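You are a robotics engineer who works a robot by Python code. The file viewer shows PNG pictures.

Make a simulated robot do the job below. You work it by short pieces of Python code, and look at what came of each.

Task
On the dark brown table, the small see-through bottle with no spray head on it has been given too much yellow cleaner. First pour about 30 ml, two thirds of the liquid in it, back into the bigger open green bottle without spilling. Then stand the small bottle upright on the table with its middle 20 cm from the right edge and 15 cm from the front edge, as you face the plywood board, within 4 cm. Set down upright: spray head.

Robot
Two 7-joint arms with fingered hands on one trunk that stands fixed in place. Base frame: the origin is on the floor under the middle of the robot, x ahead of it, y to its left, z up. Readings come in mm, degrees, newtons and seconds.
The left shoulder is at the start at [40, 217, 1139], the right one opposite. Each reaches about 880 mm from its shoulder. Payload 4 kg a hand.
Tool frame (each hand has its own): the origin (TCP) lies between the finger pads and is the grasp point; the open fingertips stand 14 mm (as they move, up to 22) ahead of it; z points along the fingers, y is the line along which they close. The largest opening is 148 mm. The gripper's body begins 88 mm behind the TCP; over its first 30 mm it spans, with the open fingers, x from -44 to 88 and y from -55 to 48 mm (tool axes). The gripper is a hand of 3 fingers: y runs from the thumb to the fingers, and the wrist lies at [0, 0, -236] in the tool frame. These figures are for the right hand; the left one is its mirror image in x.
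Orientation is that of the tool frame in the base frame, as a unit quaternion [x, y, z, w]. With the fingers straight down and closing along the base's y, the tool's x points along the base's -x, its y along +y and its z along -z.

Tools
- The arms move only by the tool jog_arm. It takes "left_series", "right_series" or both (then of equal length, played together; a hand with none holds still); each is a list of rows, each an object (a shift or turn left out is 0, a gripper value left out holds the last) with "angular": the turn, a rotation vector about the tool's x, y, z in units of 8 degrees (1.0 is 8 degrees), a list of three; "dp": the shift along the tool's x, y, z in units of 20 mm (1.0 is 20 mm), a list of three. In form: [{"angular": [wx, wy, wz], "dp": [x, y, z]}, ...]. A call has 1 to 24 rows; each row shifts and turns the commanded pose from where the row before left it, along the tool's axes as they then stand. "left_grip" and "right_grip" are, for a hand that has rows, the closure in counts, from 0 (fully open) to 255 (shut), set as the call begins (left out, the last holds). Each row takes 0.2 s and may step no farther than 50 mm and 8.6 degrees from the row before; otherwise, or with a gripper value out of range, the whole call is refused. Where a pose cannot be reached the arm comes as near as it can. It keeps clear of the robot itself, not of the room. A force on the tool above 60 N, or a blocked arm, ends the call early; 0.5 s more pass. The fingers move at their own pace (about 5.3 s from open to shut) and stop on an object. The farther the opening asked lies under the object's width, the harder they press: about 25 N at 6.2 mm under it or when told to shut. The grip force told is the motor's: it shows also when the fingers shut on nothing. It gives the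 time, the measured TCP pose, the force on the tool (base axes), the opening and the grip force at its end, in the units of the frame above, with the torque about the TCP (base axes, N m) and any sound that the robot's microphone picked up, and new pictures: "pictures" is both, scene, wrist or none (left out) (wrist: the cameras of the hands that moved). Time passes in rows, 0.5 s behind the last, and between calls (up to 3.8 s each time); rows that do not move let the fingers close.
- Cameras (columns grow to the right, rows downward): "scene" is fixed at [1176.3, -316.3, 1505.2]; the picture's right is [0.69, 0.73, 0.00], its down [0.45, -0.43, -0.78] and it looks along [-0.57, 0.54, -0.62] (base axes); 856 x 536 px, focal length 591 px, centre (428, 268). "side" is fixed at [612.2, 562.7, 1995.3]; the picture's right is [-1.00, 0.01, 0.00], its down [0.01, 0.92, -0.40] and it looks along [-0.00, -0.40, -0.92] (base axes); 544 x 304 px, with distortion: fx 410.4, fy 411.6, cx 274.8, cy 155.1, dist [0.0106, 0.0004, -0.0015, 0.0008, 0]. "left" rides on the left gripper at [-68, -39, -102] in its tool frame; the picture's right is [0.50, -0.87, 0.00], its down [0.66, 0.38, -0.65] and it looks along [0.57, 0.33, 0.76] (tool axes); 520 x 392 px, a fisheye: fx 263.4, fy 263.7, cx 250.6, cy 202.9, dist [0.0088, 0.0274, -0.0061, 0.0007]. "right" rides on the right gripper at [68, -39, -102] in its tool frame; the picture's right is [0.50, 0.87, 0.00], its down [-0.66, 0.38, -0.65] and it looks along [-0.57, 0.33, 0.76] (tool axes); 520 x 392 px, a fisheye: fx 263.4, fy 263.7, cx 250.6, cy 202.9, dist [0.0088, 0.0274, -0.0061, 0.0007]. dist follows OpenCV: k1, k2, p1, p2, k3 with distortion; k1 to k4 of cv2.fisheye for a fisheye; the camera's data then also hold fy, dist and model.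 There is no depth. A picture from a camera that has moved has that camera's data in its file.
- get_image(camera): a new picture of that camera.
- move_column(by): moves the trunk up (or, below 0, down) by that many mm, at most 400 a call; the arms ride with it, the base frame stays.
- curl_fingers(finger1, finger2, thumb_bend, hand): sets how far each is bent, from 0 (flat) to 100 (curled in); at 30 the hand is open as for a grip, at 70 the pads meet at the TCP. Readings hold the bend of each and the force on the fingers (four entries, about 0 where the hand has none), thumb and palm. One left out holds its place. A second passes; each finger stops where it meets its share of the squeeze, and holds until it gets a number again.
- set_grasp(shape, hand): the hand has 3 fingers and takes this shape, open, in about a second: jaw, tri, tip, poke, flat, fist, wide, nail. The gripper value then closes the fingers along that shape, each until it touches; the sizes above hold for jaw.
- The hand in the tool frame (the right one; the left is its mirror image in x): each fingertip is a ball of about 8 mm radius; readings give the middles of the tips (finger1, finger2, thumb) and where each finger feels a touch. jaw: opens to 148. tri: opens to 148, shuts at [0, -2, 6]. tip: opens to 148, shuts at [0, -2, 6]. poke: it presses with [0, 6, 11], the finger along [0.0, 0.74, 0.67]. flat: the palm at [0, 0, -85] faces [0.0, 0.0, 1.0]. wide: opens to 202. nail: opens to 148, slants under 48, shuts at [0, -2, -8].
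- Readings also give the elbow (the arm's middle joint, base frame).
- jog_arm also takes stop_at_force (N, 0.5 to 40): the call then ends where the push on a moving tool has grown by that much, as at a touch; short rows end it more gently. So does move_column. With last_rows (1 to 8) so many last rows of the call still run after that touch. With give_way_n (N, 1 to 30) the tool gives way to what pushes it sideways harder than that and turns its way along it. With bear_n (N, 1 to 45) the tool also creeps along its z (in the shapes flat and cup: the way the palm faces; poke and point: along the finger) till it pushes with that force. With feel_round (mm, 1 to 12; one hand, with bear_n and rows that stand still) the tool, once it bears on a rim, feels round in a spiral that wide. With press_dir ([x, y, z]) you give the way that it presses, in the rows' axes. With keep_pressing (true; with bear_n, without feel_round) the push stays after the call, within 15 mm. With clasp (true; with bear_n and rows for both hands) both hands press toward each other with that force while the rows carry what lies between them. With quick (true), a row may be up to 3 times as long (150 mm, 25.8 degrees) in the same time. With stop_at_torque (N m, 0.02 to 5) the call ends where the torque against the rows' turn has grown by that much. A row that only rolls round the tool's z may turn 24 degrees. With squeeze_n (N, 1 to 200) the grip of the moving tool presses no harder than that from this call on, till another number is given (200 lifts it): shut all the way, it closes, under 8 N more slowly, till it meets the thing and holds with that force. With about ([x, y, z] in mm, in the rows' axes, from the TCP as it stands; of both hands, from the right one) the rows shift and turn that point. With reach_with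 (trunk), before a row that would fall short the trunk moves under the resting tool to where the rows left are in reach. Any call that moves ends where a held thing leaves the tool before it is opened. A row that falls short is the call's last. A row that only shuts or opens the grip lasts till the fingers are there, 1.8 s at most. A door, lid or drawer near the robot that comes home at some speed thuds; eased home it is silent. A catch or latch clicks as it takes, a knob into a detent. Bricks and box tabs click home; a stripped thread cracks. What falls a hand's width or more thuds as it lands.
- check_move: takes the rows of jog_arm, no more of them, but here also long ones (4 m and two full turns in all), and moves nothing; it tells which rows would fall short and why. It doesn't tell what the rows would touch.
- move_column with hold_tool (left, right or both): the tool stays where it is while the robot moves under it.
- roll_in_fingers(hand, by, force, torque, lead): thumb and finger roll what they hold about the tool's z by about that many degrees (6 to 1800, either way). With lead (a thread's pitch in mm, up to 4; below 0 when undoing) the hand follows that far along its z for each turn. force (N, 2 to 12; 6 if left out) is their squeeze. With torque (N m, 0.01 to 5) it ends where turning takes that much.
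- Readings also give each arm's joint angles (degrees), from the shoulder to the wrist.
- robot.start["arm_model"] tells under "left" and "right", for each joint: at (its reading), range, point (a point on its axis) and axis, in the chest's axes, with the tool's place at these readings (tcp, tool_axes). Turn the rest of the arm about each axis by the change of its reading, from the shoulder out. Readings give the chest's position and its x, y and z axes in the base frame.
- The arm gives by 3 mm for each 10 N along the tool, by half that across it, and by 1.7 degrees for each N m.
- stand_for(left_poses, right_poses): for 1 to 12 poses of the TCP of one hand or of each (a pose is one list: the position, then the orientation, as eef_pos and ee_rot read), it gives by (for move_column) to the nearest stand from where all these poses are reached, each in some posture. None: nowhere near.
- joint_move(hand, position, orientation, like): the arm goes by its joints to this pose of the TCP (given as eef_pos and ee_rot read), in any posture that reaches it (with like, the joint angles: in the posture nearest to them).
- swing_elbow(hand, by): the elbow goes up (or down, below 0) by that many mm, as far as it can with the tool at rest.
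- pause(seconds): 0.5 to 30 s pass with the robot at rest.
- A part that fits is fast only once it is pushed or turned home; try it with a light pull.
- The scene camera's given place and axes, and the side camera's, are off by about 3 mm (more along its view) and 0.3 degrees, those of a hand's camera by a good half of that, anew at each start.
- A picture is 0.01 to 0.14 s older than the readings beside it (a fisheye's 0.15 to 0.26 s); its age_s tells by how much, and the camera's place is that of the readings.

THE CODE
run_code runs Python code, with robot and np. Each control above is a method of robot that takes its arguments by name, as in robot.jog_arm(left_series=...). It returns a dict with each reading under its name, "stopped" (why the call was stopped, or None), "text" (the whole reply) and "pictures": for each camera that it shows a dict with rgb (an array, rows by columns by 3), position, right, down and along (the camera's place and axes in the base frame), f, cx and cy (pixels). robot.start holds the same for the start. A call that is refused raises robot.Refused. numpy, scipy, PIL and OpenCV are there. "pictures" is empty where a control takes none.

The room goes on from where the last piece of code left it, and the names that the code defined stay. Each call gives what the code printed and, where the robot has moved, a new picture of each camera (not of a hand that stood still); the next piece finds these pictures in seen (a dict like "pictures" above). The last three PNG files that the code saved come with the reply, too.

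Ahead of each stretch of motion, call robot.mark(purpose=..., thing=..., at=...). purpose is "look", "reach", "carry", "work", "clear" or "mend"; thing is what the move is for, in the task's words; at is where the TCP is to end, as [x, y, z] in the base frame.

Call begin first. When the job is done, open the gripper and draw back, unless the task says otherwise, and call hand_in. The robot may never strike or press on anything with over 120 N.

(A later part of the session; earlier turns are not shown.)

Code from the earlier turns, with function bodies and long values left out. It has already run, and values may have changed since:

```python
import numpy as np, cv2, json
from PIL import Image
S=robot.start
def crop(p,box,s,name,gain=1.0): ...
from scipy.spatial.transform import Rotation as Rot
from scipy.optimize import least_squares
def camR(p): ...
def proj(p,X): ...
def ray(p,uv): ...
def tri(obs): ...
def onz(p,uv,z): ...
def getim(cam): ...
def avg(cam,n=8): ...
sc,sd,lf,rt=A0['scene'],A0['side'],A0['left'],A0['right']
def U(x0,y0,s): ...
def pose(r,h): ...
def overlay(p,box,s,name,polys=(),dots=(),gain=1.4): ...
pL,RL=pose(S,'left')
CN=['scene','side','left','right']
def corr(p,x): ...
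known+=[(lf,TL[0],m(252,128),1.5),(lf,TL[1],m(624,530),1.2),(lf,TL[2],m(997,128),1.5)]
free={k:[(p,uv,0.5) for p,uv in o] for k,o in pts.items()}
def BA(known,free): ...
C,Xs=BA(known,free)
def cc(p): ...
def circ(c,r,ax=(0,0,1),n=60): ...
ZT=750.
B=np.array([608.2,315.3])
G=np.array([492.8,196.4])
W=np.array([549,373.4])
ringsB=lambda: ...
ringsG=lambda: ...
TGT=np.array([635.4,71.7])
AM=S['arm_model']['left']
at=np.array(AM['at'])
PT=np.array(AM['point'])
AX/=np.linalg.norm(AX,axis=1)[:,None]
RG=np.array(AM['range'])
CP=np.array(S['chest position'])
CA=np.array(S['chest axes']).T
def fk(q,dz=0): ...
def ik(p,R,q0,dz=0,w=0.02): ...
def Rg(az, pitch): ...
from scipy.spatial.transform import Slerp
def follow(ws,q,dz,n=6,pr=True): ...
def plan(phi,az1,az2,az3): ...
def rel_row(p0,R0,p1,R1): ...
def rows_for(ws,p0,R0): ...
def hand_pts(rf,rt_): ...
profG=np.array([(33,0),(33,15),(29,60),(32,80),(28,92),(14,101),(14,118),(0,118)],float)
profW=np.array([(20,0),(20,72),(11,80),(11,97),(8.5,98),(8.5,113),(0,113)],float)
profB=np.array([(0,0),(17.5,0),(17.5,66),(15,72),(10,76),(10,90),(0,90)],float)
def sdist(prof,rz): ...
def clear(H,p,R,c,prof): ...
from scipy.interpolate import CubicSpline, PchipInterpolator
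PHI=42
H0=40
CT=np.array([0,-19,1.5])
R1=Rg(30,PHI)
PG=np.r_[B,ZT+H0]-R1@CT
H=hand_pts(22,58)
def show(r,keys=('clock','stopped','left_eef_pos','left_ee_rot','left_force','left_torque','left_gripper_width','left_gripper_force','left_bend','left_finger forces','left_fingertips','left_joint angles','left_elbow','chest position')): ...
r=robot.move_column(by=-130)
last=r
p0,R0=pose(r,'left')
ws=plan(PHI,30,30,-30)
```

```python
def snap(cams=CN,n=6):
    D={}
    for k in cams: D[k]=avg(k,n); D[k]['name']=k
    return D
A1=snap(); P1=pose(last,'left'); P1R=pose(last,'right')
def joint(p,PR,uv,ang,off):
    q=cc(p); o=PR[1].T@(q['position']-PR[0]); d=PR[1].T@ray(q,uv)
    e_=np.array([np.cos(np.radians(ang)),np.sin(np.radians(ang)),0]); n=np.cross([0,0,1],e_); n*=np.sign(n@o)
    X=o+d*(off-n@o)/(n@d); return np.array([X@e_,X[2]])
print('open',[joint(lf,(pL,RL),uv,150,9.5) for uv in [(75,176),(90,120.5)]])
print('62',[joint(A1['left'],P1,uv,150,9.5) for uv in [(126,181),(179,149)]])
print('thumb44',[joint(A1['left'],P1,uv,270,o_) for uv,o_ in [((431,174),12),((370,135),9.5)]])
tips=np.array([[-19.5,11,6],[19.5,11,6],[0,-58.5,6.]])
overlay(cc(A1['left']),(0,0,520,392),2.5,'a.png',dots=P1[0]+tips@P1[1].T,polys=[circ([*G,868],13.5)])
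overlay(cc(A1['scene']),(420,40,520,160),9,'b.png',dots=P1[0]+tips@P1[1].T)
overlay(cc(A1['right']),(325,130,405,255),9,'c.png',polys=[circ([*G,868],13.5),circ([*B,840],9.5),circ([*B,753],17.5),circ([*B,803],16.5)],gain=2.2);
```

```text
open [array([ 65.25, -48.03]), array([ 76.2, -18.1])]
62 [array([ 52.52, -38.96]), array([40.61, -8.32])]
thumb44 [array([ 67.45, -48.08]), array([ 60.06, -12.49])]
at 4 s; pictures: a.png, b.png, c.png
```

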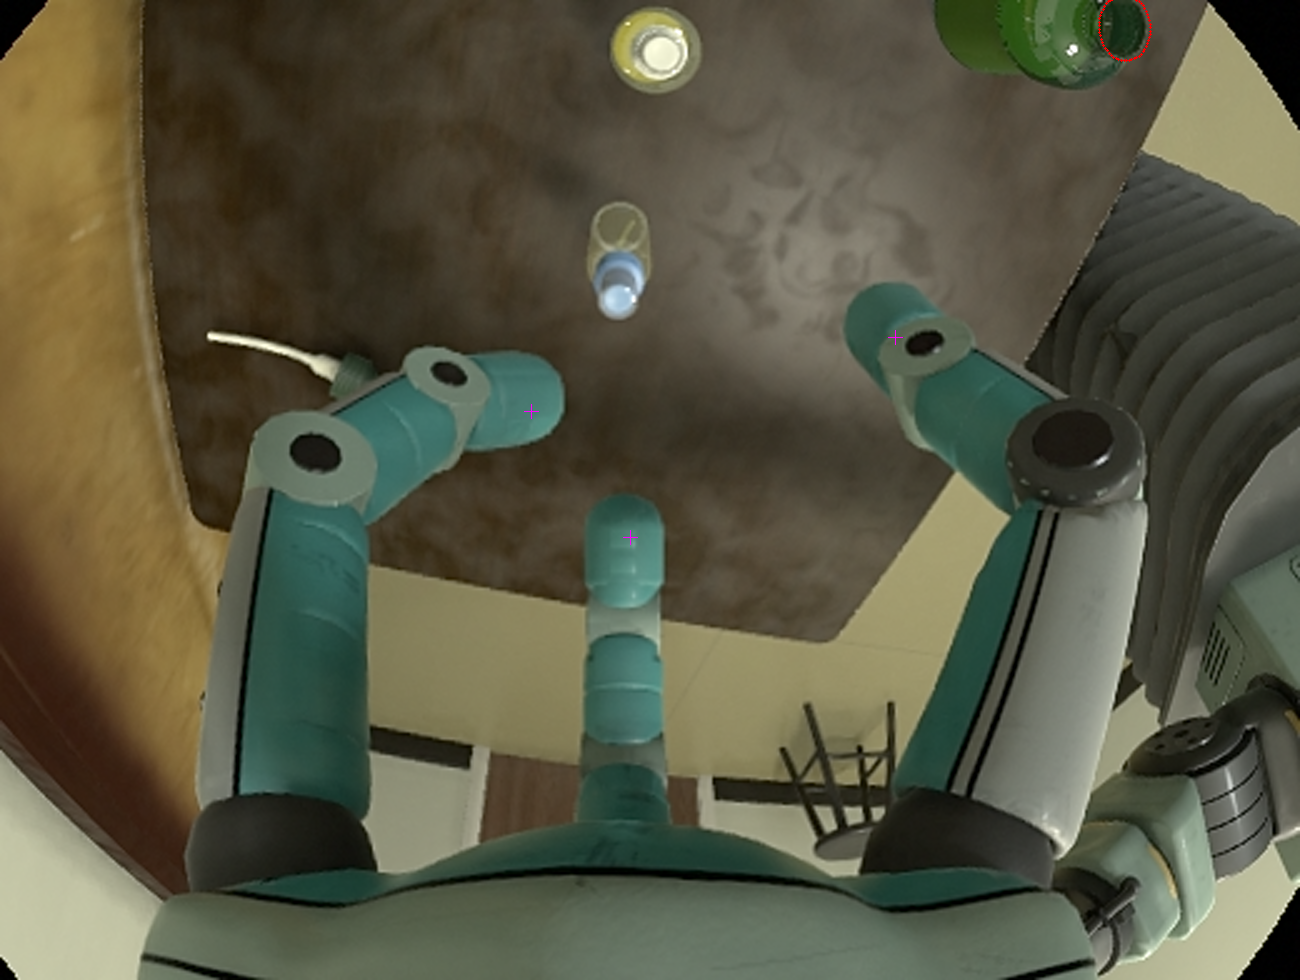

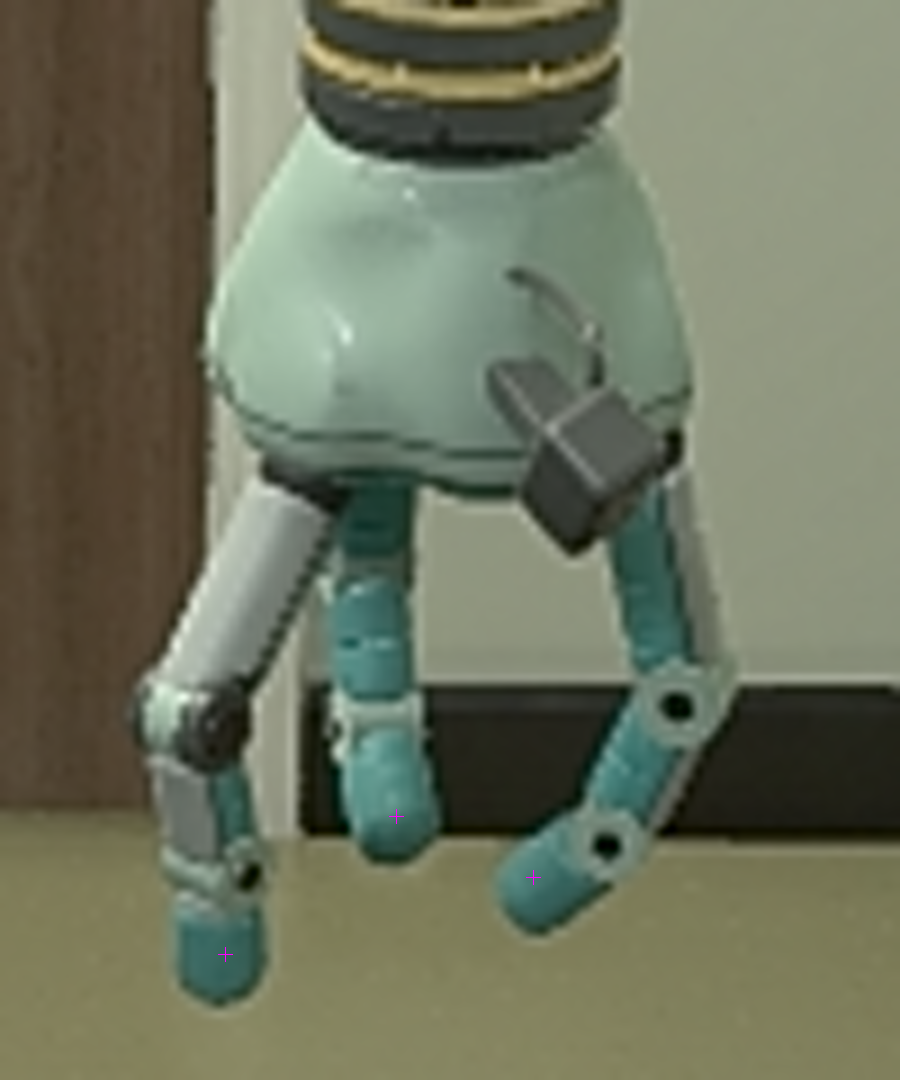

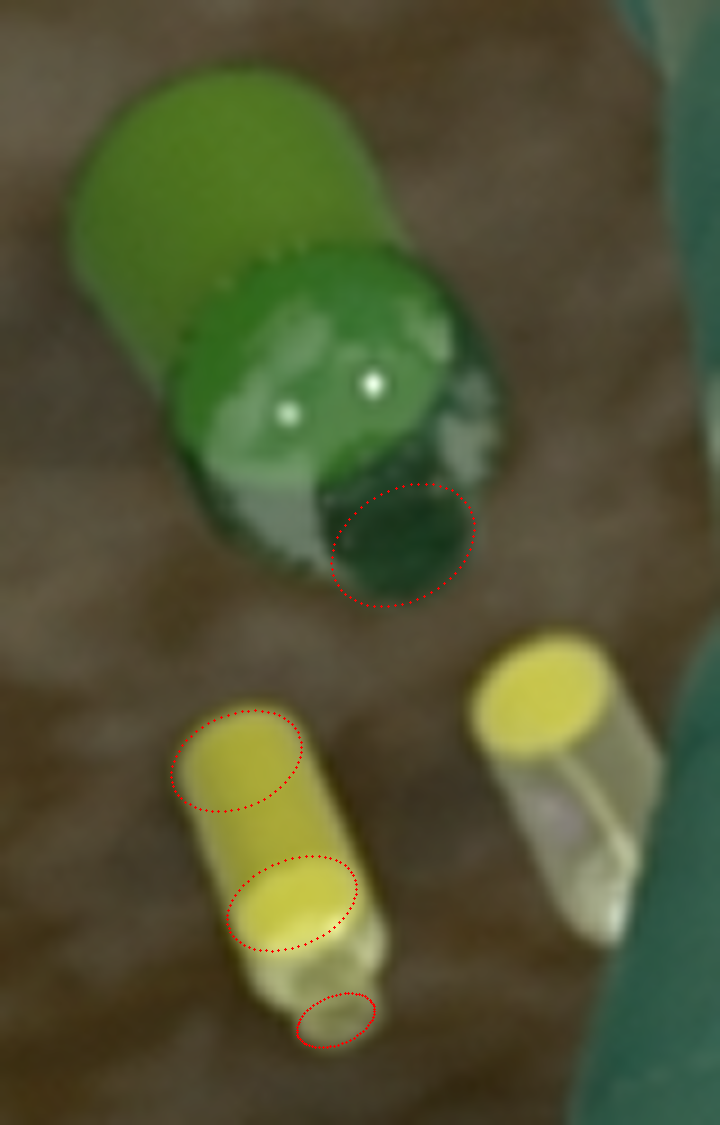

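```python
def Rp(hd,tilt):
    # top grip, thumb toward heading hd; tilt swings the fingers up toward hd (thumb on top)
    a,t=np.radians(hd),np.radians(tilt); f=np.array([np.cos(a),np.sin(a),0]); up=np.array([0,0,1.])
    z=f*np.sin(t)-up*np.cos(t); y=-f*np.cos(t)-up*np.sin(t); return np.c_[np.cross(y,z),y,z]
HC=50
def plan2(h1,h2,h3):
    mouth=np.array([0,0,6-(90-HC)]); pg=np.r_[B,ZT+HC+6]; R=Rp(h1,0)
    ws=[('pre',pg+[0,0,80],R),('grasp',pg,R),('lift',pg+[0,0,70],R)]
    for t in (40,65,78,94):
        R2=Rp(h2,t); ws.append(('tilt%d'%t,np.r_[G,885+(40 if t<50 else 0)]-R2@mouth,R2))
    ws.append(ws[3])
    ws.append(('place',np.r_[TGT,ZT+HC+6],Rp(h3,0)))
    return ws
q0=np.array(last['left_joint angles'])
for args in [(-45,-60,-60),(-45,-45,-45),(-35,-25,-25),(-30,0,-20)]:
    print(args); ws=plan2(*args); follow(ws,q0,-128.3)
    print(robot.check_move(left_series=rows_for(ws,*P1))['text'].split('\n')[0])
```

```text
(-45, -60, -60)
pre      [ 101.   36.  -91.   61. -128.  124.  -63.] err 0.0 elbow [ 348.  406. 1072.] wrist [ 608.  315. 1122.]
grasp    [  92.   38.  -87.   65. -129.  115.  -56.] err 0.0 elbow [ 348.  415. 1022.] wrist [ 608.  315. 1042.]
lift     [ 100.   36.  -90.   62. -128.  123.  -62.] err 0.0 elbow [ 348.  407. 1066.] wrist [ 608.  315. 1112.]
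tilt40   [  74.   56.  -54.  115. -112.   88.  -29.] err 0.0 elbow [263. 504. 966.] wrist [ 428.  309. 1079.]
tilt65   [ 46.  61. -40. 118. -99.  52. -33.] err 0.0 elbow [195. 527. 893.] wrist [401. 355. 970.]
tilt78   [ 33.  59. -31. 117. -86.  40. -44.] err 0.0 elbow [172. 522. 857.] wrist [394. 367. 927.]
tilt94   [ 20.  49. -17. 114. -71.  39. -67.] err 0.0 elbow [151. 484. 787.] wrist [392. 371. 871.]
tilt40   [  73.   55.  -52.  115. -114.   90.  -30.] err 0.0 elbow [265. 502. 960.] wrist [ 428.  309. 1079.]
place    [  92.    7.  -89.   48. -127.  114.  -56.] err 0.0 elbow [ 406.  231. 1027.] wrist [ 635.   72. 1042.]
every row is in reach
(-45, -45, -45)
pre      [ 101.   36.  -91.   61. -128.  124.  -63.] err 0.0 elbow [ 348.  406. 1072.] wrist [ 608.  315. 1122.]
grasp    [  92.   38.  -87.   65. -129.  115.  -56.] err 0.0 elbow [ 348.  415. 1022.] wrist [ 608.  315. 1042.]
lift     [ 100.   36.  -90.   62. -128.  123.  -62.] err 0.0 elbow [ 348.  407. 1066.] wrist [ 608.  315. 1112.]
tilt40   [  74.   55.  -55.  122. -125.   90.   -8.] err 0.0 elbow [264. 503. 966.] wrist [ 401.  288. 1079.]
tilt65   [  45.   62.  -41.  128. -129.   51.    2.] err 0.0 elbow [189. 530. 894.] wrist [364. 326. 970.]
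tilt78   [  32.   62.  -35.  128. -130.   32.    5.] err 0.0 elbow [162. 530. 865.] wrist [353. 336. 927.]
tilt94   [  22.   58.  -31.  124. -128.    9.    6.] err 0.0 elbow [141. 518. 829.] wrist [351. 339. 871.]
tilt40   [  74.   56.  -55.  122. -125.   90.   -8.] err 0.0 elbow [264. 504. 967.] wrist [ 401.  288. 1079.]
place    [  92.    7.  -88.   48. -128.  114.  -42.] err 0.0 elbow [ 406.  231. 1026.] wrist [ 635.   72. 1042.]
every row is in reach
(-35, -25, -25)
pre      [ 101.   36.  -89.   61. -130.  125.  -53.] err 0.0 elbow [ 349.  406. 1069.] wrist [ 608.  315. 1122.]
grasp    [  91.   38.  -85.   65. -131.  117.  -47.] err 0.0 elbow [ 348.  415. 1018.] wrist [ 608.  315. 1042.]
lift     [  99.   36.  -89.   62. -130.  124.  -52.] err 0.0 elbow [ 349.  407. 1063.] wrist [ 608.  315. 1112.]
tilt40   [  77.   53.  -58.  128. -144.  102.   14.] err 0.0 elbow [280. 491. 972.] wrist [ 375.  251. 1079.]
tilt65   [  41.   54.  -36.  138. -164.   77.   20.] err 5.6 elbow [209. 503. 856.] wrist [331. 280. 973.]
tilt78   [  17.   29.   -4.  138. -164.   77.  -12.] err 10.5 elbow [164. 393. 715.] wrist [318. 291. 925.]
tilt94   [   9.   12.    6.  135. -155.   60.  -29.] err 6.4 elbow [124. 298. 664.] wrist [311. 281. 871.]
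tilt40   [  70.   49.  -48.  128. -149.  110.    7.] err 9.7 elbow [287. 479. 944.] wrist [ 375.  251. 1079.]
place    [  88.    6.  -76.   48. -143.  122.  -27.] err 0.0 elbow [ 407.  228. 1005.] wrist [ 635.   72. 1042.]
left hand would fall short: row 5, 6, 7, 8 (row 5: joint 5 at its end (1 is at the shoulder); short by 4.0 mm and 3.0 degrees; another posture of the arm reaches the last pose; with reach_with the robot looks for a place from which the rows are in reach)
(-30, 0, -20)
pre      [ 100.   36.  -88.   61. -131.  126.  -49.] err 0.0 elbow [ 349.  405. 1068.] wrist [ 608.  315. 1122.]
grasp    [  91.   38.  -85.   65. -131.  117.  -42.] err 0.0 elbow [ 348.  415. 1017.] wrist [ 608.  315. 1042.]
lift     [  99.   36.  -88.   62. -131.  125.  -48.] err 0.0 elbow [ 349.  407. 1062.] wrist [ 608.  315. 1112.]
tilt40   [  86.   46.  -69.  131. -164.  123.   34.] err 0.0 elbow [ 314.  460. 1000.] wrist [ 363.  196. 1079.]
tilt65   [ 133.   29. -143.  137. -164.   77.  105.] err 50.8 elbow [ 295.  379. 1219.] wrist [ 341.  179. 1029.]
tilt78   [ 136.   12. -147.  137. -164.   87.  119.] err 90.6 elbow [ 308.  278. 1254.] wrist [ 331.  126. 1021.]
tilt94   [ 134.   -9. -147.  137. -164.  111.  132.] err 128.0 elbow [ 314.  143. 1243.] wrist [296.  58. 978.]
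tilt40   [ 136.   38. -135.  131. -135.   66.   82.] err 106.4 elbow [ 267.  422. 1213.] wrist [ 363.  196. 1079.]
place    [ 105.    3. -125.   48.  -82.   92.  -11.] err 0.0 elbow [ 399.  212. 1089.] wrist [ 635.   72. 1042.]
left hand would fall short: row 5, 6, 7, 8 (row 5: joint 5 at its end (1 is at the shoulder); short by 15.0 mm and 13.0 degrees; another posture of the arm reaches the last pose; with reach_with the robot looks for a place from which the rows are in reach)
at 4 s; pictures: scene, side
```

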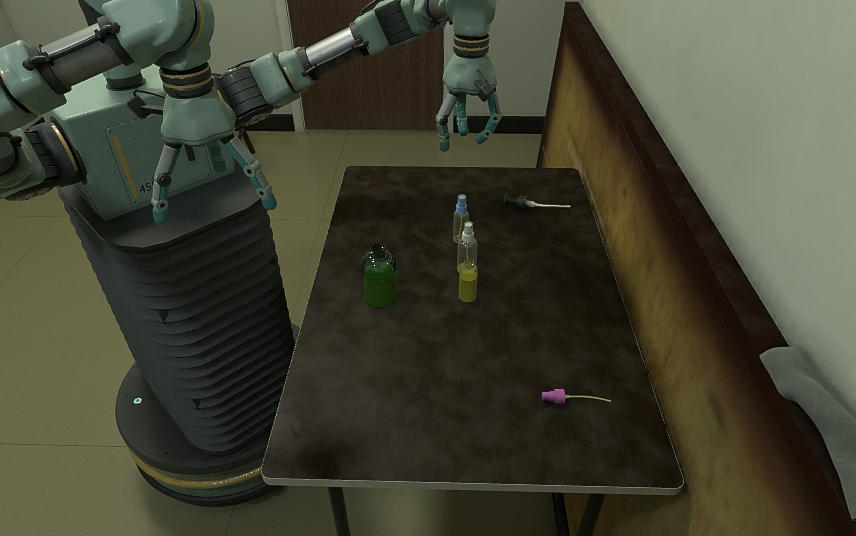

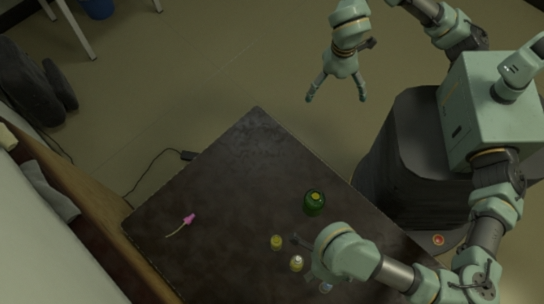

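```python
def path(ws,p0,R0,vmax=30,wmax=6,n=None):
    ps=np.array([p0]+[w[-2] for w in ws]); Rs=Rot.from_matrix([R0]+[w[-1] for w in ws])
    d=[max(np.linalg.norm(ps[i+1]-ps[i])/vmax,np.degrees((Rs[i].inv()*Rs[i+1]).magnitude())/wmax,1e-3) for i in range(len(ws))]
    s=np.r_[0,np.cumsum(d)]
    fp=PchipInterpolator(s,ps); rv=PchipInterpolator(s,(Rs[0].inv()*Rs).as_rotvec())
    if n is None: n=int(np.ceil(s[-1]))+2
    v=np.minimum(1,np.minimum(np.arange(1,n+1),np.arange(n,0,-1))/3.); u=np.cumsum(v)/v.sum()*s[-1]
    return [(fp(t),(Rs[0]*Rot.from_rotvec(rv(t))).as_matrix()) for t in u]
def go(ws,vmax=30,wmax=6,n=None,hold=0,**kw):
    global last
    p0,R0=pose(last,'left'); rows=rows_for(path(ws,p0,R0,vmax,wmax,n),p0,R0)+[{'dp':[0,0,0]}]*hold
    assert len(rows)<=24,len(rows)
    last=robot.jog_arm(left_series=rows,**kw); show(last)
    p,R=pose(last,'left'); print('rows',len(rows),'miss',p-ws[-1][-2],np.degrees(Rot.from_matrix(R@ws[-1][-1].T).as_rotvec()))
    return last
R1=Rp(-50,0); PG=np.r_[B,ZT+HC+6]
robot.mark(purpose='reach',thing='small see-through bottle with no spray head',at=PG.round(0).tolist())
go([(np.r_[B+[-22,20],925],Rp(-55,0)),(np.r_[B,870],R1)],vmax=28,left_grip=148,squeeze_n=12);
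```

```text
clock: 6.9
left_eef_pos: [611.1, 315.3, 868.9]
left_ee_rot: [-0.342, 0.94, 0.0, 0.001]
left_force: [0.2, 0.2, -1.3]
left_torque: [0.0, 0.02, -0.02]
left_gripper_width: 61.1
left_gripper_force: 0.1
left_shape: jaw
left_bend: [53.0, 53.0, 53.0]
left_finger forces: [0.0, 0.0, 0.0, 0.0, 0.0, 0.0]
left_fingertips: [[-33.7, 19.7, 5.4], [33.4, 19.4, 5.9], [-0.3, -38.2, 6.1]]
left_joint angles: [100.4, 36.4, -91.4, 62.5, -126.5, 121.2, -65.3]
left_elbow: [349.8, 408.7, 1066.4]
left joints allow a turn about the tool's z of: [110.0, -250.0]
trunk travel left (down, up): [-180.0, 326.0]
chest position: [4.9, 1.2, 1011.2]
chest axes: [[1.0, 0.0, -0.0051], [0.0, 1.0, -0.0009], [0.0051, 0.0009, 1.0]]
rows 11 miss [ 2.9  0.  -1.1] [ 0.04 -0.11 -0.01]
at 7 s; pictures: scene, left, side
```

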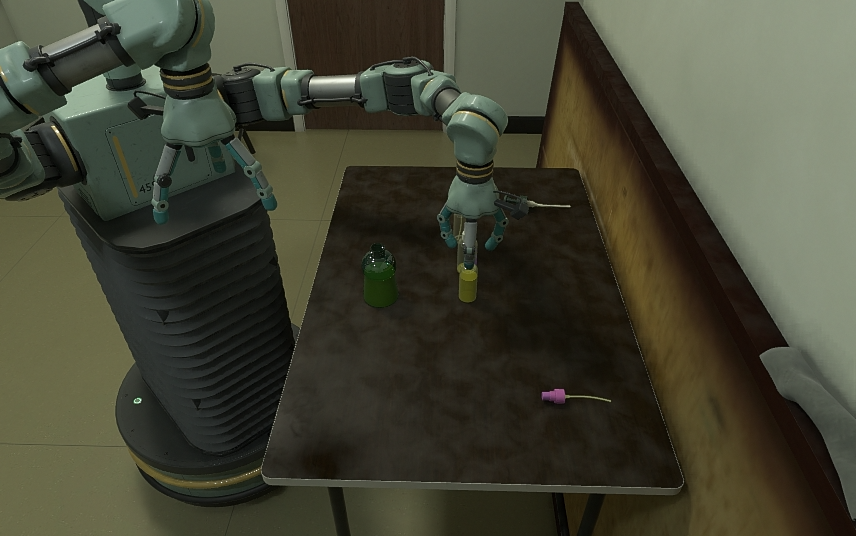

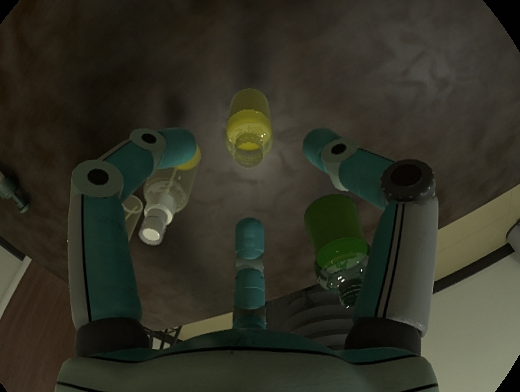

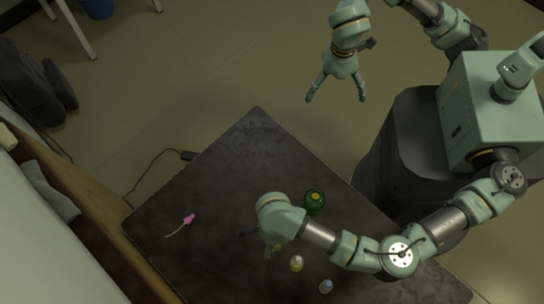

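```python
# camera mount in tool frame, from the start
camT=RL.T@(lf['position']-pL); camRt=camR(lf)@RL
def pose_cam(p):
    R=camR(p).T@camRt; return p['position']-R@camT,R
A2=snap(); P2=pose(last,'left')
print(camT, pose_cam(A1['left'])[0],P1[0],pose_cam(A2['left'])[0],P2[0])
ringsB=lambda: [circ([*B,ZT+h],r) for h,r in [(3,17.5),(53,16.5),(66,17.5),(76,9.5),(90,9.5)]]
ringsG=lambda: [circ([*G,ZT+h],r) for h,r in [(3,33),(62,28.5),(80,32),(101,13.5),(118,13.5)]]
q=cc(A2['left'])
Image.fromarray(np.hstack([overlay(q,(220,82,280,174),11,'a.png',gain=1.8),overlay(q,(220,82,280,174),11,'a.png',polys=ringsB(),gain=1.8)])).save('a.png')
Image.fromarray(np.hstack([overlay(q,(298,190,378,315),8,'b.png',gain=2),overlay(q,(298,190,378,315),8,'b.png',polys=ringsG(),gain=2)])).save('b.png')
tips=np.array([[-33.4,19.3,6],[33.4,19.3,6],[0,-38.6,6.]])
overlay(cc(A2['scene']),(425,185,540,310),8,'c.png',dots=P2[0]+tips@P2[1].T);
```

```text
[ -67.4   -39.6  -101.72] [ 494.71  422.96 1013.35] [ 492.4  423.  1014.3] [611.53 315.04 868.45] [611.1 315.3 868.9]
at 7 s; pictures: a.png, b.png, c.png
```

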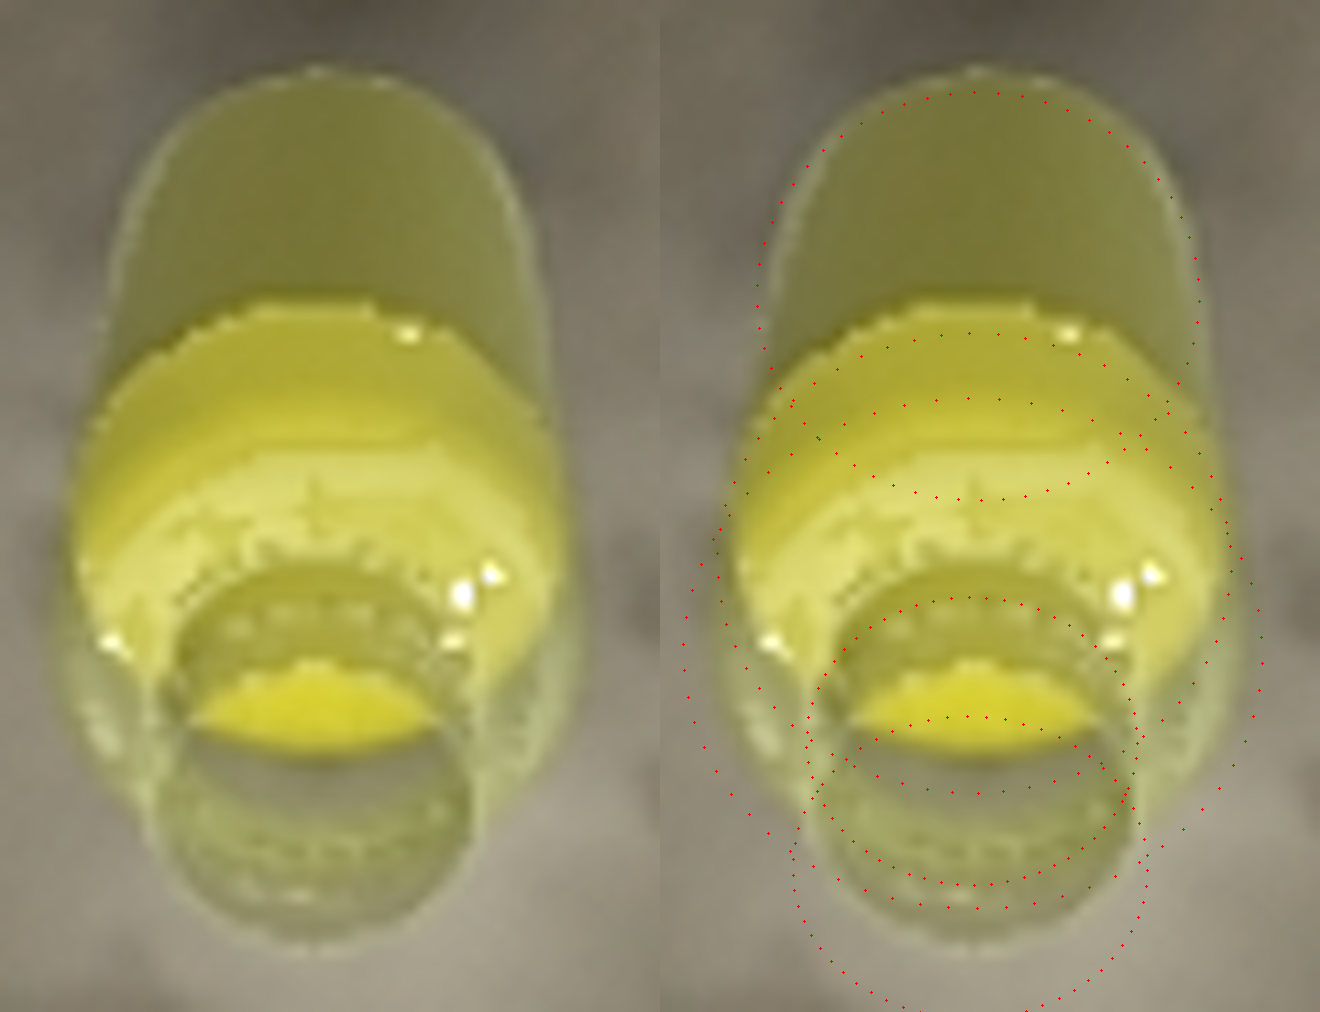

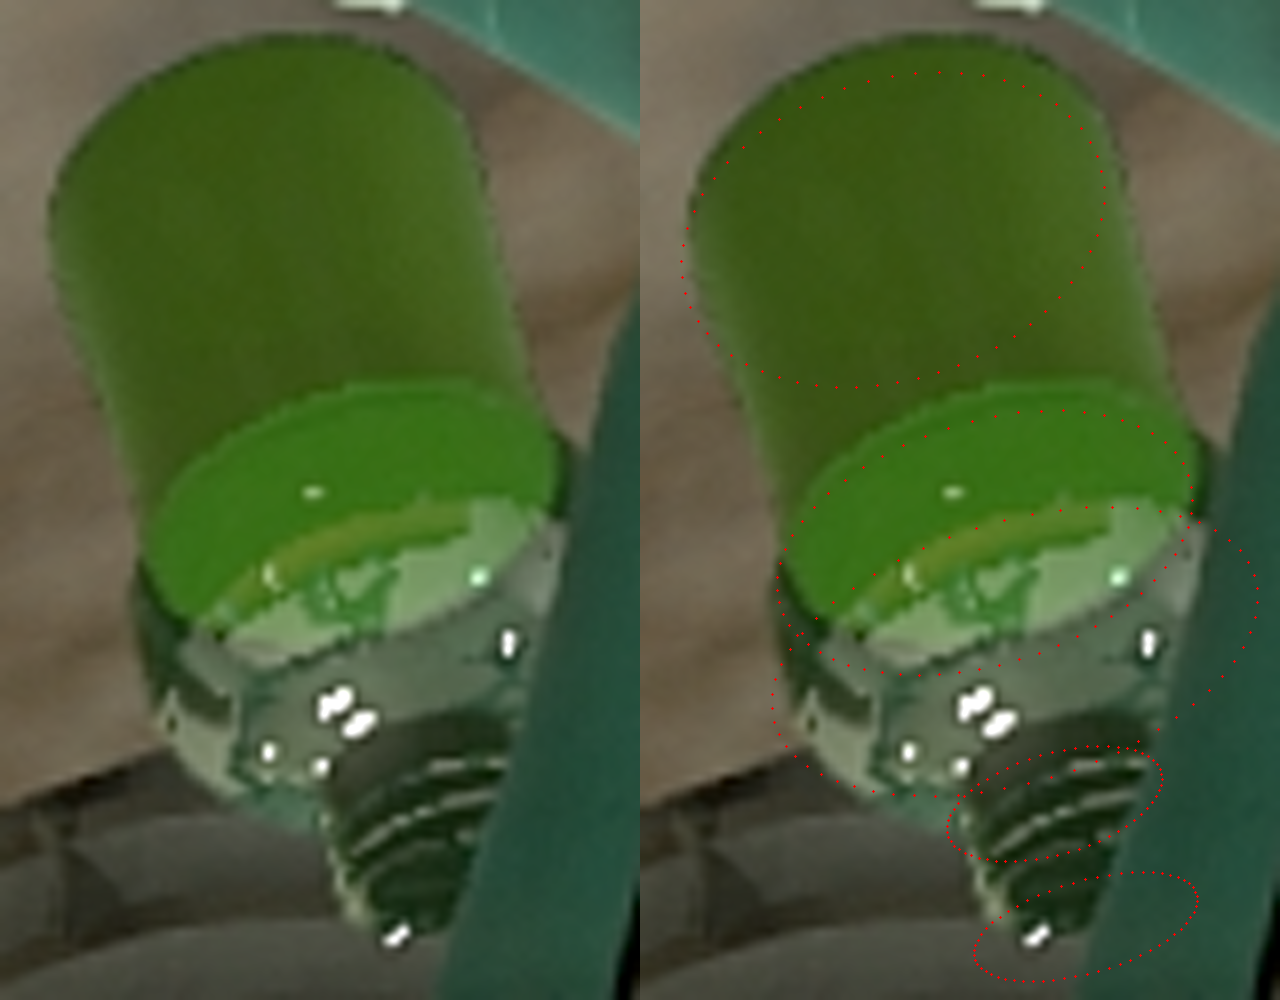

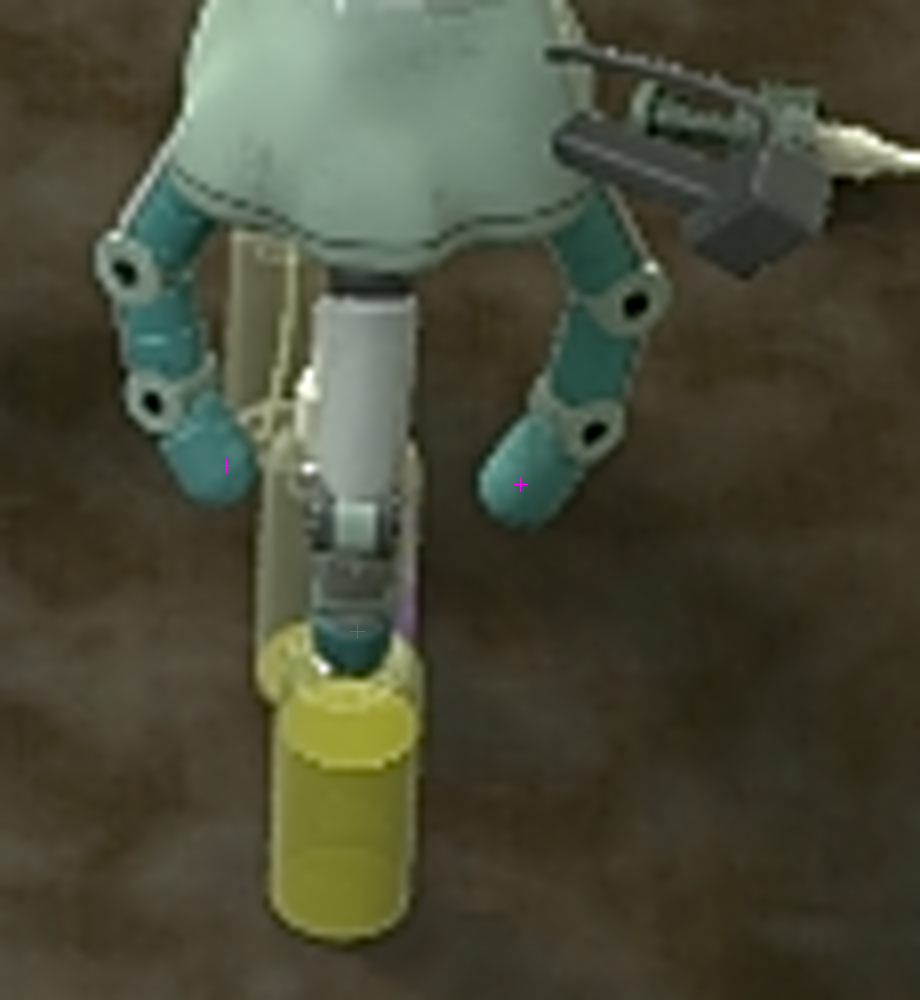

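```python
def grid(p,box,s,gain=1.8,step=5,polys=(),dots=()):
    c=overlay(p,box,s,'tmp.jpg',gain=gain,polys=polys,dots=dots); x0,y0,x1,y1=box
    for x in range((x0+step-1)//step*step,x1,step):
        cv2.line(c,(int((x-x0)*s),0),(int((x-x0)*s),8),(255,255,255),1); cv2.putText(c,str(x),(int((x-x0)*s)-12,20),0,0.4,(255,255,255),1)
    for y in range((y0+step-1)//step*step,y1,step):
        cv2.line(c,(0,int((y-y0)*s)),(8,int((y-y0)*s)),(255,255,255),1); cv2.putText(c,str(y),(10,int((y-y0)*s)+4),0,0.4,(255,255,255),1)
    return c
def save(ims,name):
    h=max(i.shape[0] for i in ims); Image.fromarray(np.hstack([np.pad(i,((0,h-i.shape[0]),(0,0),(0,0))) for i in ims])).save(name)
save([grid(A1['left'],(370,0,465,40),14,2.2)],'a.png')
save([grid(A1['side'],(298,184,332,220),20,1.8),grid(A1['side'],(262,226,292,258),20,1.5)],'b.png')
save([grid(A2['left'],(120,120,350,275),6,1.6,step=10)],'c.png')
```

```text
at 7 s; pictures: a.png, b.png, c.png
```

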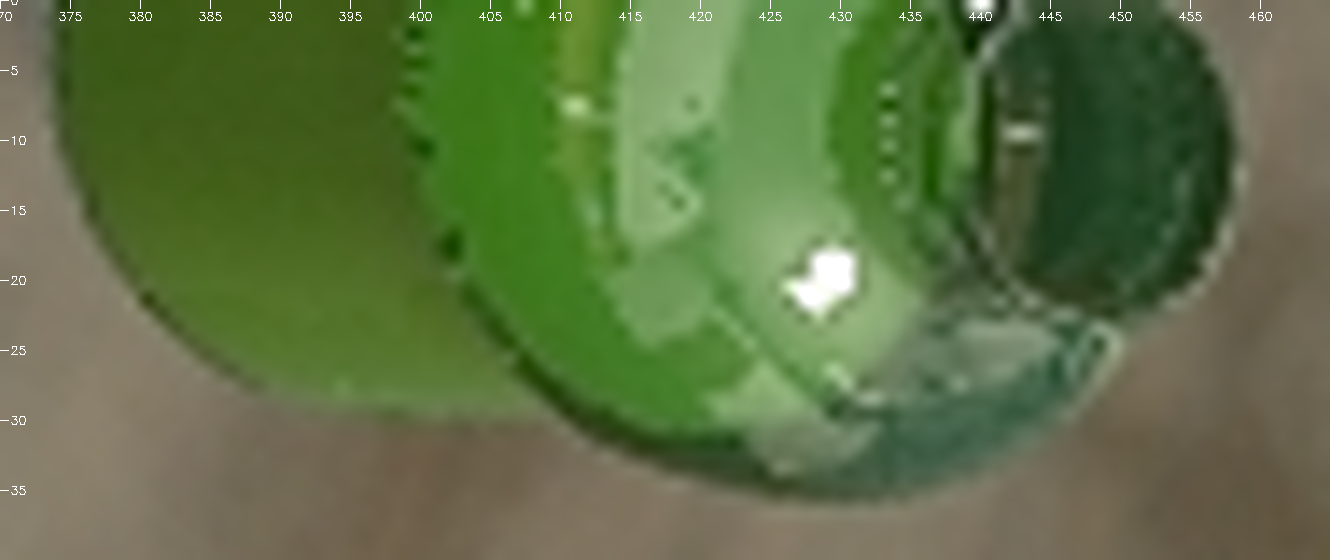

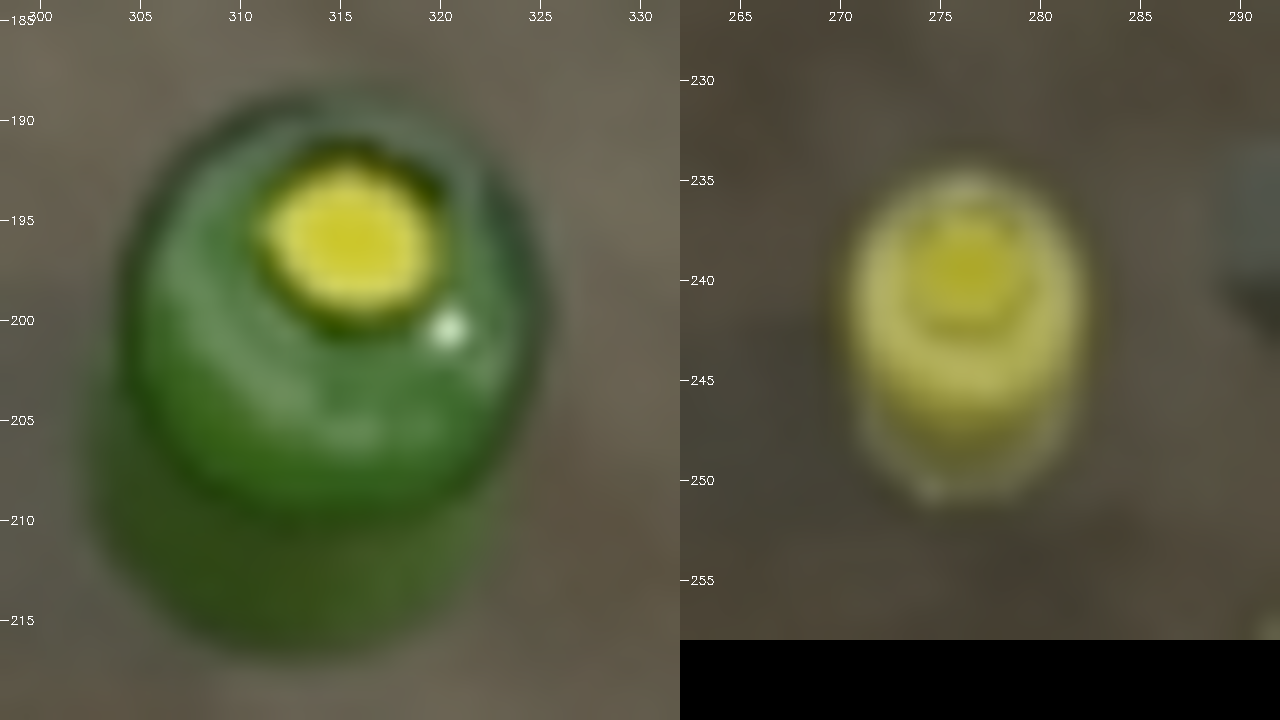

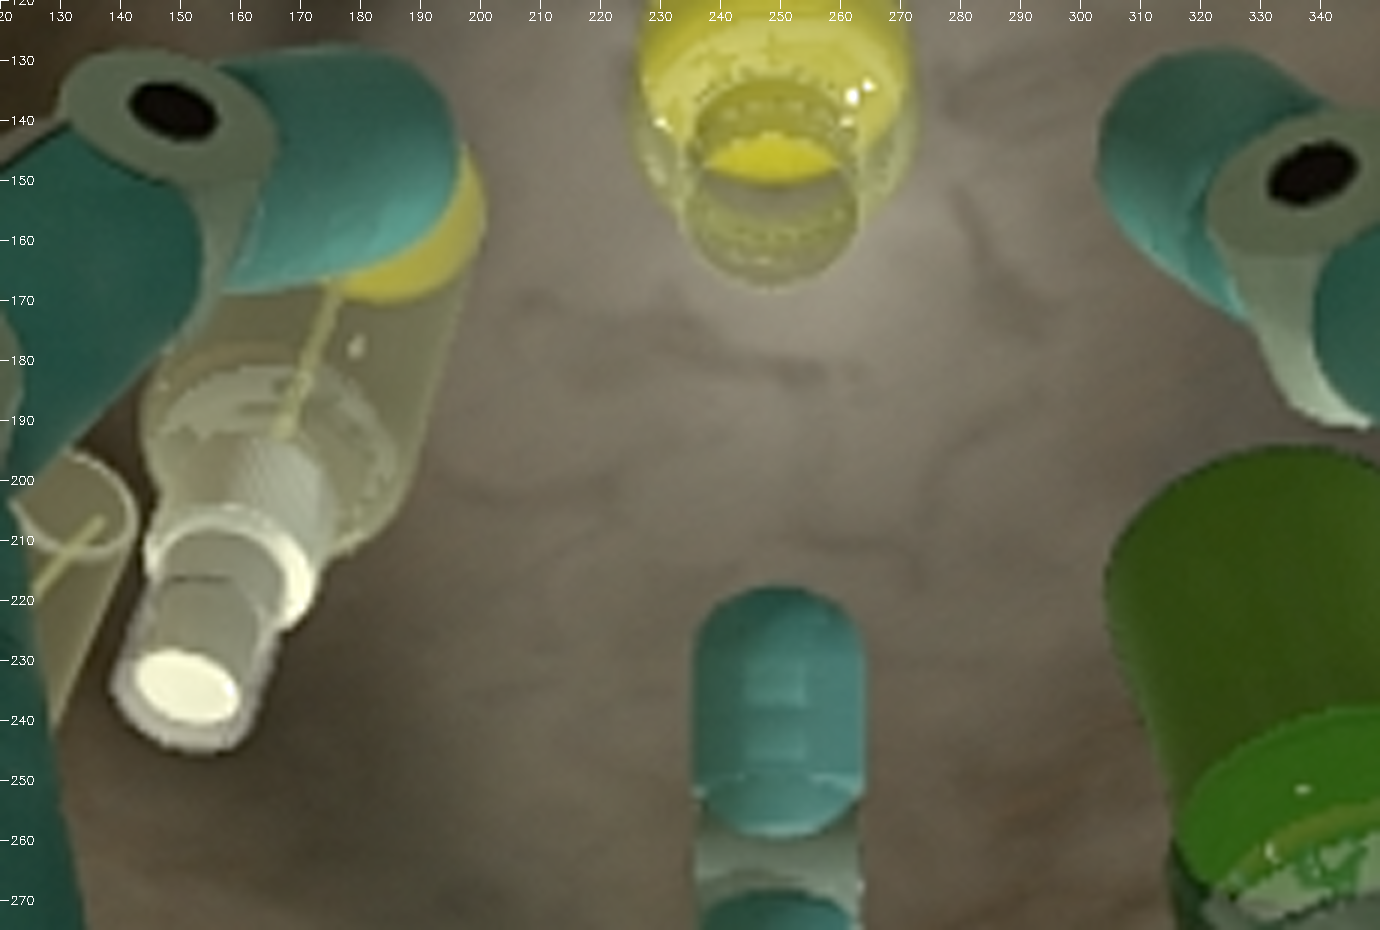

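```python
def E(u,L): return np.array([u(*p) for p in L])
u1=U(220,82,11);u2=U(298,190,8);u3=U(370,0,14);u4=U(355,235,14);u5=U(445,250,18);u6=U(325,130,9);u7=U(120,120,6);u8=U(335,0,16);u9=U(298,184,20)
L2,L1,R1c=A2['left'],A1['left'],A1['right']
edges=[('B','bot',L2,E(u1,[(318,66),(200,105),(440,105),(135,190),(510,190)]),.5),
('B','liq',L2,E(u1,[(318,298),(315,757),(75,540),(560,540),(150,355),(487,365)]),.5),
('B','min',L2,E(u1,[(315,660),(315,940),(156,805),(473,805)]),.5),
('B','mout',L2,E(u1,[(315,955),(143,812),(485,812)]),.5),
('B','bot',sc,E(u5,[(405,945),(300,912),(520,908)]),.5),
('B','liq',sc,E(u5,[(425,352),(425,560),(270,457),(582,457)]),.5),
('B','mout',sc,E(u5,[(432,125),(340,178),(525,178)]),.8),
('B','bot',R1c,E(u6,[(245,700),(195,720),(290,718)]),.6),
('B','liq',R1c,E(u6,[(295,857),(290,950),(230,915),(356,892)]),.6),
('B','mout',R1c,E(u6,[(335,1053),(372,1035),(302,1043)]),.6),
('G','bot',L2,E(u2,[(300,32),(180,55),(90,125),(50,200),(420,65),(465,115)]),.5),
('G','liq',L2,E(u2,[(420,377),(280,408),(180,485),(147,565),(557,465),(520,400),(270,665),(420,622)]),.6),
('G','min',L1,E(u3,[(975,130),(1237,160),(1110,320),(1200,265),(1020,280),(1195,40),(1003,35)]),.6),
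('G','bot',L1,E(u3,[(52,80),(90,220),(150,310),(250,385)]),.7),
('G','min',lf,E(u8,[(805,95),(1055,110),(835,185),(1020,200)]),.7),
('G','bot',lf,E(u8,[(162,80),(205,215),(300,320)]),.7),
('G','min',sc,E(u4,[(315,115),(315,225),(222,175),(408,168)]),.6),
('G','bot',sc,E(u4,[(350,1022),(200,985),(520,965)]),.5),
('G','liq',sc,E(u4,[(345,372),(335,640),(130,515),(555,495)]),.6),
('G','min',R1c,E(u6,[(405,492),(395,600),(337,555),(468,535)]),.7),
('G','bot',R1c,E(u6,[(235,65),(130,105),(70,190),(330,100)]),.6),
('G','min',sd,E(u9,[(355,315),(290,283),(420,292)]),.6),
]
rings0={('B','bot'):(751,17),('B','liq'):(802,16),('B','min'):(837,8.4),('B','mout'):(837,9.2),('G','bot'):(751,33),('G','liq'):(810,28),('G','min'):(866,12)}
RK=list(rings0)
def ringres(q,c,r,uv,ax=(0,0,1)):
    P_=proj(q,circ(c,r,ax,n=90)); A_=P_;B_=np.roll(P_,-1,0); out=[]; cen=P_.mean(0)
    for w in uv:
        t=np.clip(((w-A_)*(B_-A_)).sum(1)/((B_-A_)**2).sum(1),0,1); N=A_+t[:,None]*(B_-A_); d=np.linalg.norm(w-N,axis=1); i=d.argmin()
        out.append(d[i]*np.sign((w-N[i])@(N[i]-cen)))
    return np.array(out)
def T(p,tp): a_,b_=pose_cam(p); return a_+np.array(tp,float)@b_.T
t1=T(L1,[[-19.5,11,6],[19.5,11,6],[0,-58.5,6]]); t2=T(L2,[[-33.4,19.3,6],[33.4,19.3,6],[0,-38.6,6]])
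ua=U(420,40,9);ub=U(425,185,8)
known2=known+[(sc,t1[0],ua(541,890),.7),(sc,t1[1],ua(394,818),.7),(sc,t1[2],ua(221,957),.7),(sc,t2[0],ub(521,485),.6),(sc,t2[1],ub(217,464),.6),(sc,t2[2],ub(352,632),.6),
 (L2,t2[0],u7(358,152),1.5),(L2,t2[1],u7(779,672),1.2),(L2,t2[2],u7(1200,148),1.5)]
free2={k:free[k] for k in ['white top','blue top','pink','pink tube end','corner FR','corner BR']}
free2['white top']=free['white top']+[(L2,u7(186,690),1.0),(L1,np.array([663,50])/2.5,.7)]
free2['blue top']=free['blue top']+[(L1,np.array([617,299])/2.5,.7)]
def BA2(known,free,edges):
    names=list(free); nr=len(RK)
    x0=np.r_[np.concatenate([C[n] for n in CN]),B,G,np.ravel([rings0[k] for k in RK]),np.concatenate([Xs[k] for k in names])]
    def un(x): return {n:x[6*i:6*i+6] for i,n in enumerate(CN)},{'B':x[24:26],'G':x[26:28]},{k:x[28+2*i:30+2*i] for i,k in enumerate(RK)},{k:x[28+2*nr+3*j:31+2*nr+3*j] for j,k in enumerate(names)}
    def res(x,pr=False):
        C_,cen,rg,X_=un(x); r=[]
        for n in CN: r+=list(C_[n]/(np.array([3,3,5,.3,.3,.3])*(1 if n in('scene','side') else 0.6)))
        for p,X,uv,s in known:
            e_=proj(corr(p,C_[p['name']]),X)[0]-uv; r+=list(e_/s)
            if pr: print(p['name'],e_.round(1),end=' ')
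        for k in names:
            for p,uv,s in free[k]:
                e_=proj(corr(p,C_[p['name']]),X_[k])[0]-uv; r+=list(e_/s)
                if pr: print(k,p['name'],e_.round(1),end=' ')
        for o,k,p,uv,s in edges:
            e_=ringres(corr(p,C_[p['name']]),[*cen[o],rg[o,k][0]],rg[o,k][1],uv); r+=list(e_/s)
            if pr: print(o,k,p['name'],e_.round(1))
        r+=[(rg['B','min'][0]-rg['B','mout'][0])/.1,(rg['B','bot'][0]-rg['G','bot'][0])/1.]
        return np.array(r)
    o=least_squares(res,x0,loss='soft_l1',f_scale=1.5,max_nfev=25); res(o.x,True)
    sdv=np.sqrt(np.diag(np.linalg.inv(o.jac.T@o.jac)))
    for a_,b_ in zip(un(o.x),un(sdv)):
        for k in a_: print(k,a_[k],b_[k])
    return un(o.x)
C,cen,rg,X2=BA2(known2,free2,edges)
```

```text
scene [-0.7 -0.2] scene [-0.1 -0.4] scene [ 0.4 -0.3] scene [ 0.1 -0.6] scene [-0.7 -0.5] scene [1.3 0.4] side [ 0.5 -0.1] side [-0.1  0. ] side [ 0.9 -0.8] side [-0.8 -0.6] left [ 3.1 -0.3] left [ 1.4 -2.4] left [-0.4 -0.3] scene [-0.5 -1.1] scene [0.6 0.1] scene [0.8 0. ] scene [-1.  -0.6] scene [ 0.5 -0.4] scene [-0.2 -0.5] left [2.8 0.3] left [ 1.2 -3. ] left [-0.3  1. ] white top scene [-0.2  0.3] white top side [-0.1  0.4] white top right [-0.2 -0.1] white top left [-0.4 -0.7] white top left [-1.   0.4] white top left [1.  0.4] blue top scene [ 0.3 -0.1] blue top side [0.1 0.4] blue top left [-0.2 -0.1] blue top left [ 1.1 -0.1] pink scene [-0.1 -0. ] pink side [-0.2  0.1] pink tube end scene [0. 0.] pink tube end side [ 0.1 -0. ] corner FR scene [-0. -0.] corner FR side [-0.  0.] corner BR scene [-0.2 -0. ] corner BR side [-0.5  0.2] B bot left [ 0.1  0.1 -0.3  0.1 -0.2]
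B liq left [ 0.2  0.9 -0.4 -0.6  0.3 -0.3]
B min left [ 0.6 -0.2 -0.4  0. ]
B mout left [ 0.2 -0.4 -0.1]
B bot scene [-0.1 -0.2 -0.2]
B liq scene [ 0.4  0.2 -0.1  0.1]
B mout scene [ 0.2  0.3 -0.2]
B bot right [0.9 0.9 0.3]
B liq right [ 0.6 -0.1  0.4 -0.3]
B mout right [0.9 1.  0.4]
G bot left [ 0.3  0.7 -0.1 -0.4  0.4  0.7]
G liq left [ 0.6  0.5 -0.5 -0.6 -0.3  0.7  1.7 -0.3]
G min left [-0.3  0.   0.6  0.   0.6 -0.6 -0.3]
G bot left [-0.1 -0.   0.1  0.3]
G min left [0.1 0.1 0.3 0.1]
G bot left [-0.4 -0.5 -0.4]
G min scene [ 0.1 -0.5 -0.2 -0.3]
G bot scene [-0.1 -0.2 -0.9]
G liq scene [ 0.3 -0.7 -0.5 -0.1]
G min right [ 0.1 -0.3  0.3 -0.2]
G bot right [-0.2 -0.6 -0.4  0.1]
G min side [0.1 0.2 0. ]
scene [-1.52 -0.82 -4.63  0.47  0.18 -0.1 ] [2.3  1.99 1.29 0.11 0.13 0.09]
side [ 2.15 -3.7  -3.96  0.16  0.34  0.06] [2.52 2.95 1.88 0.16 0.14 0.13]
left [-0.44  2.3  -3.38 -0.15  0.19  0.04] [0.51 0.46 0.77 0.11 0.14 0.1 ]
right [ 0.32  0.22 -1.06  0.06 -0.03  0.06] [1.33 1.3  2.18 0.14 0.13 0.17]
B [609.59 316.37] [0.51 0.35]
G [493.83 196.36] [0.66 0.5 ]
('B', 'bot') [747.39  16.2 ] [1.05 0.34]
('B', 'liq') [801.43  16.17] [0.92 0.21]
('B', 'min') [837.16   8.74] [0.88 0.19]
('B', 'mout') [837.18   9.48] [0.88 0.23]
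('G', 'bot') [747.95  33.73] [1.08 0.48]
('G', 'liq') [809.8   28.83] [0.83 0.35]
('G', 'min') [865.98  12.47] [0.83 0.24]
white top [550.66 374.61 859.27] [0.66 0.57 0.99]
blue top [470.21 440.96 856.73] [0.86 0.78 1.61]
pink [882.71 240.26 760.62] [1.14 1.45 2.14]
pink tube end [945.01 289.91 763.  ] [1.06 1.54 2.16]
corner FR [ 672.82 -177.38  748.71] [1.76 0.98 2.55]
corner BR [1097.86  248.57  748.12] [1.05 1.73 2.58]
at 7 s; pictures: none, as the robot has not moved
```

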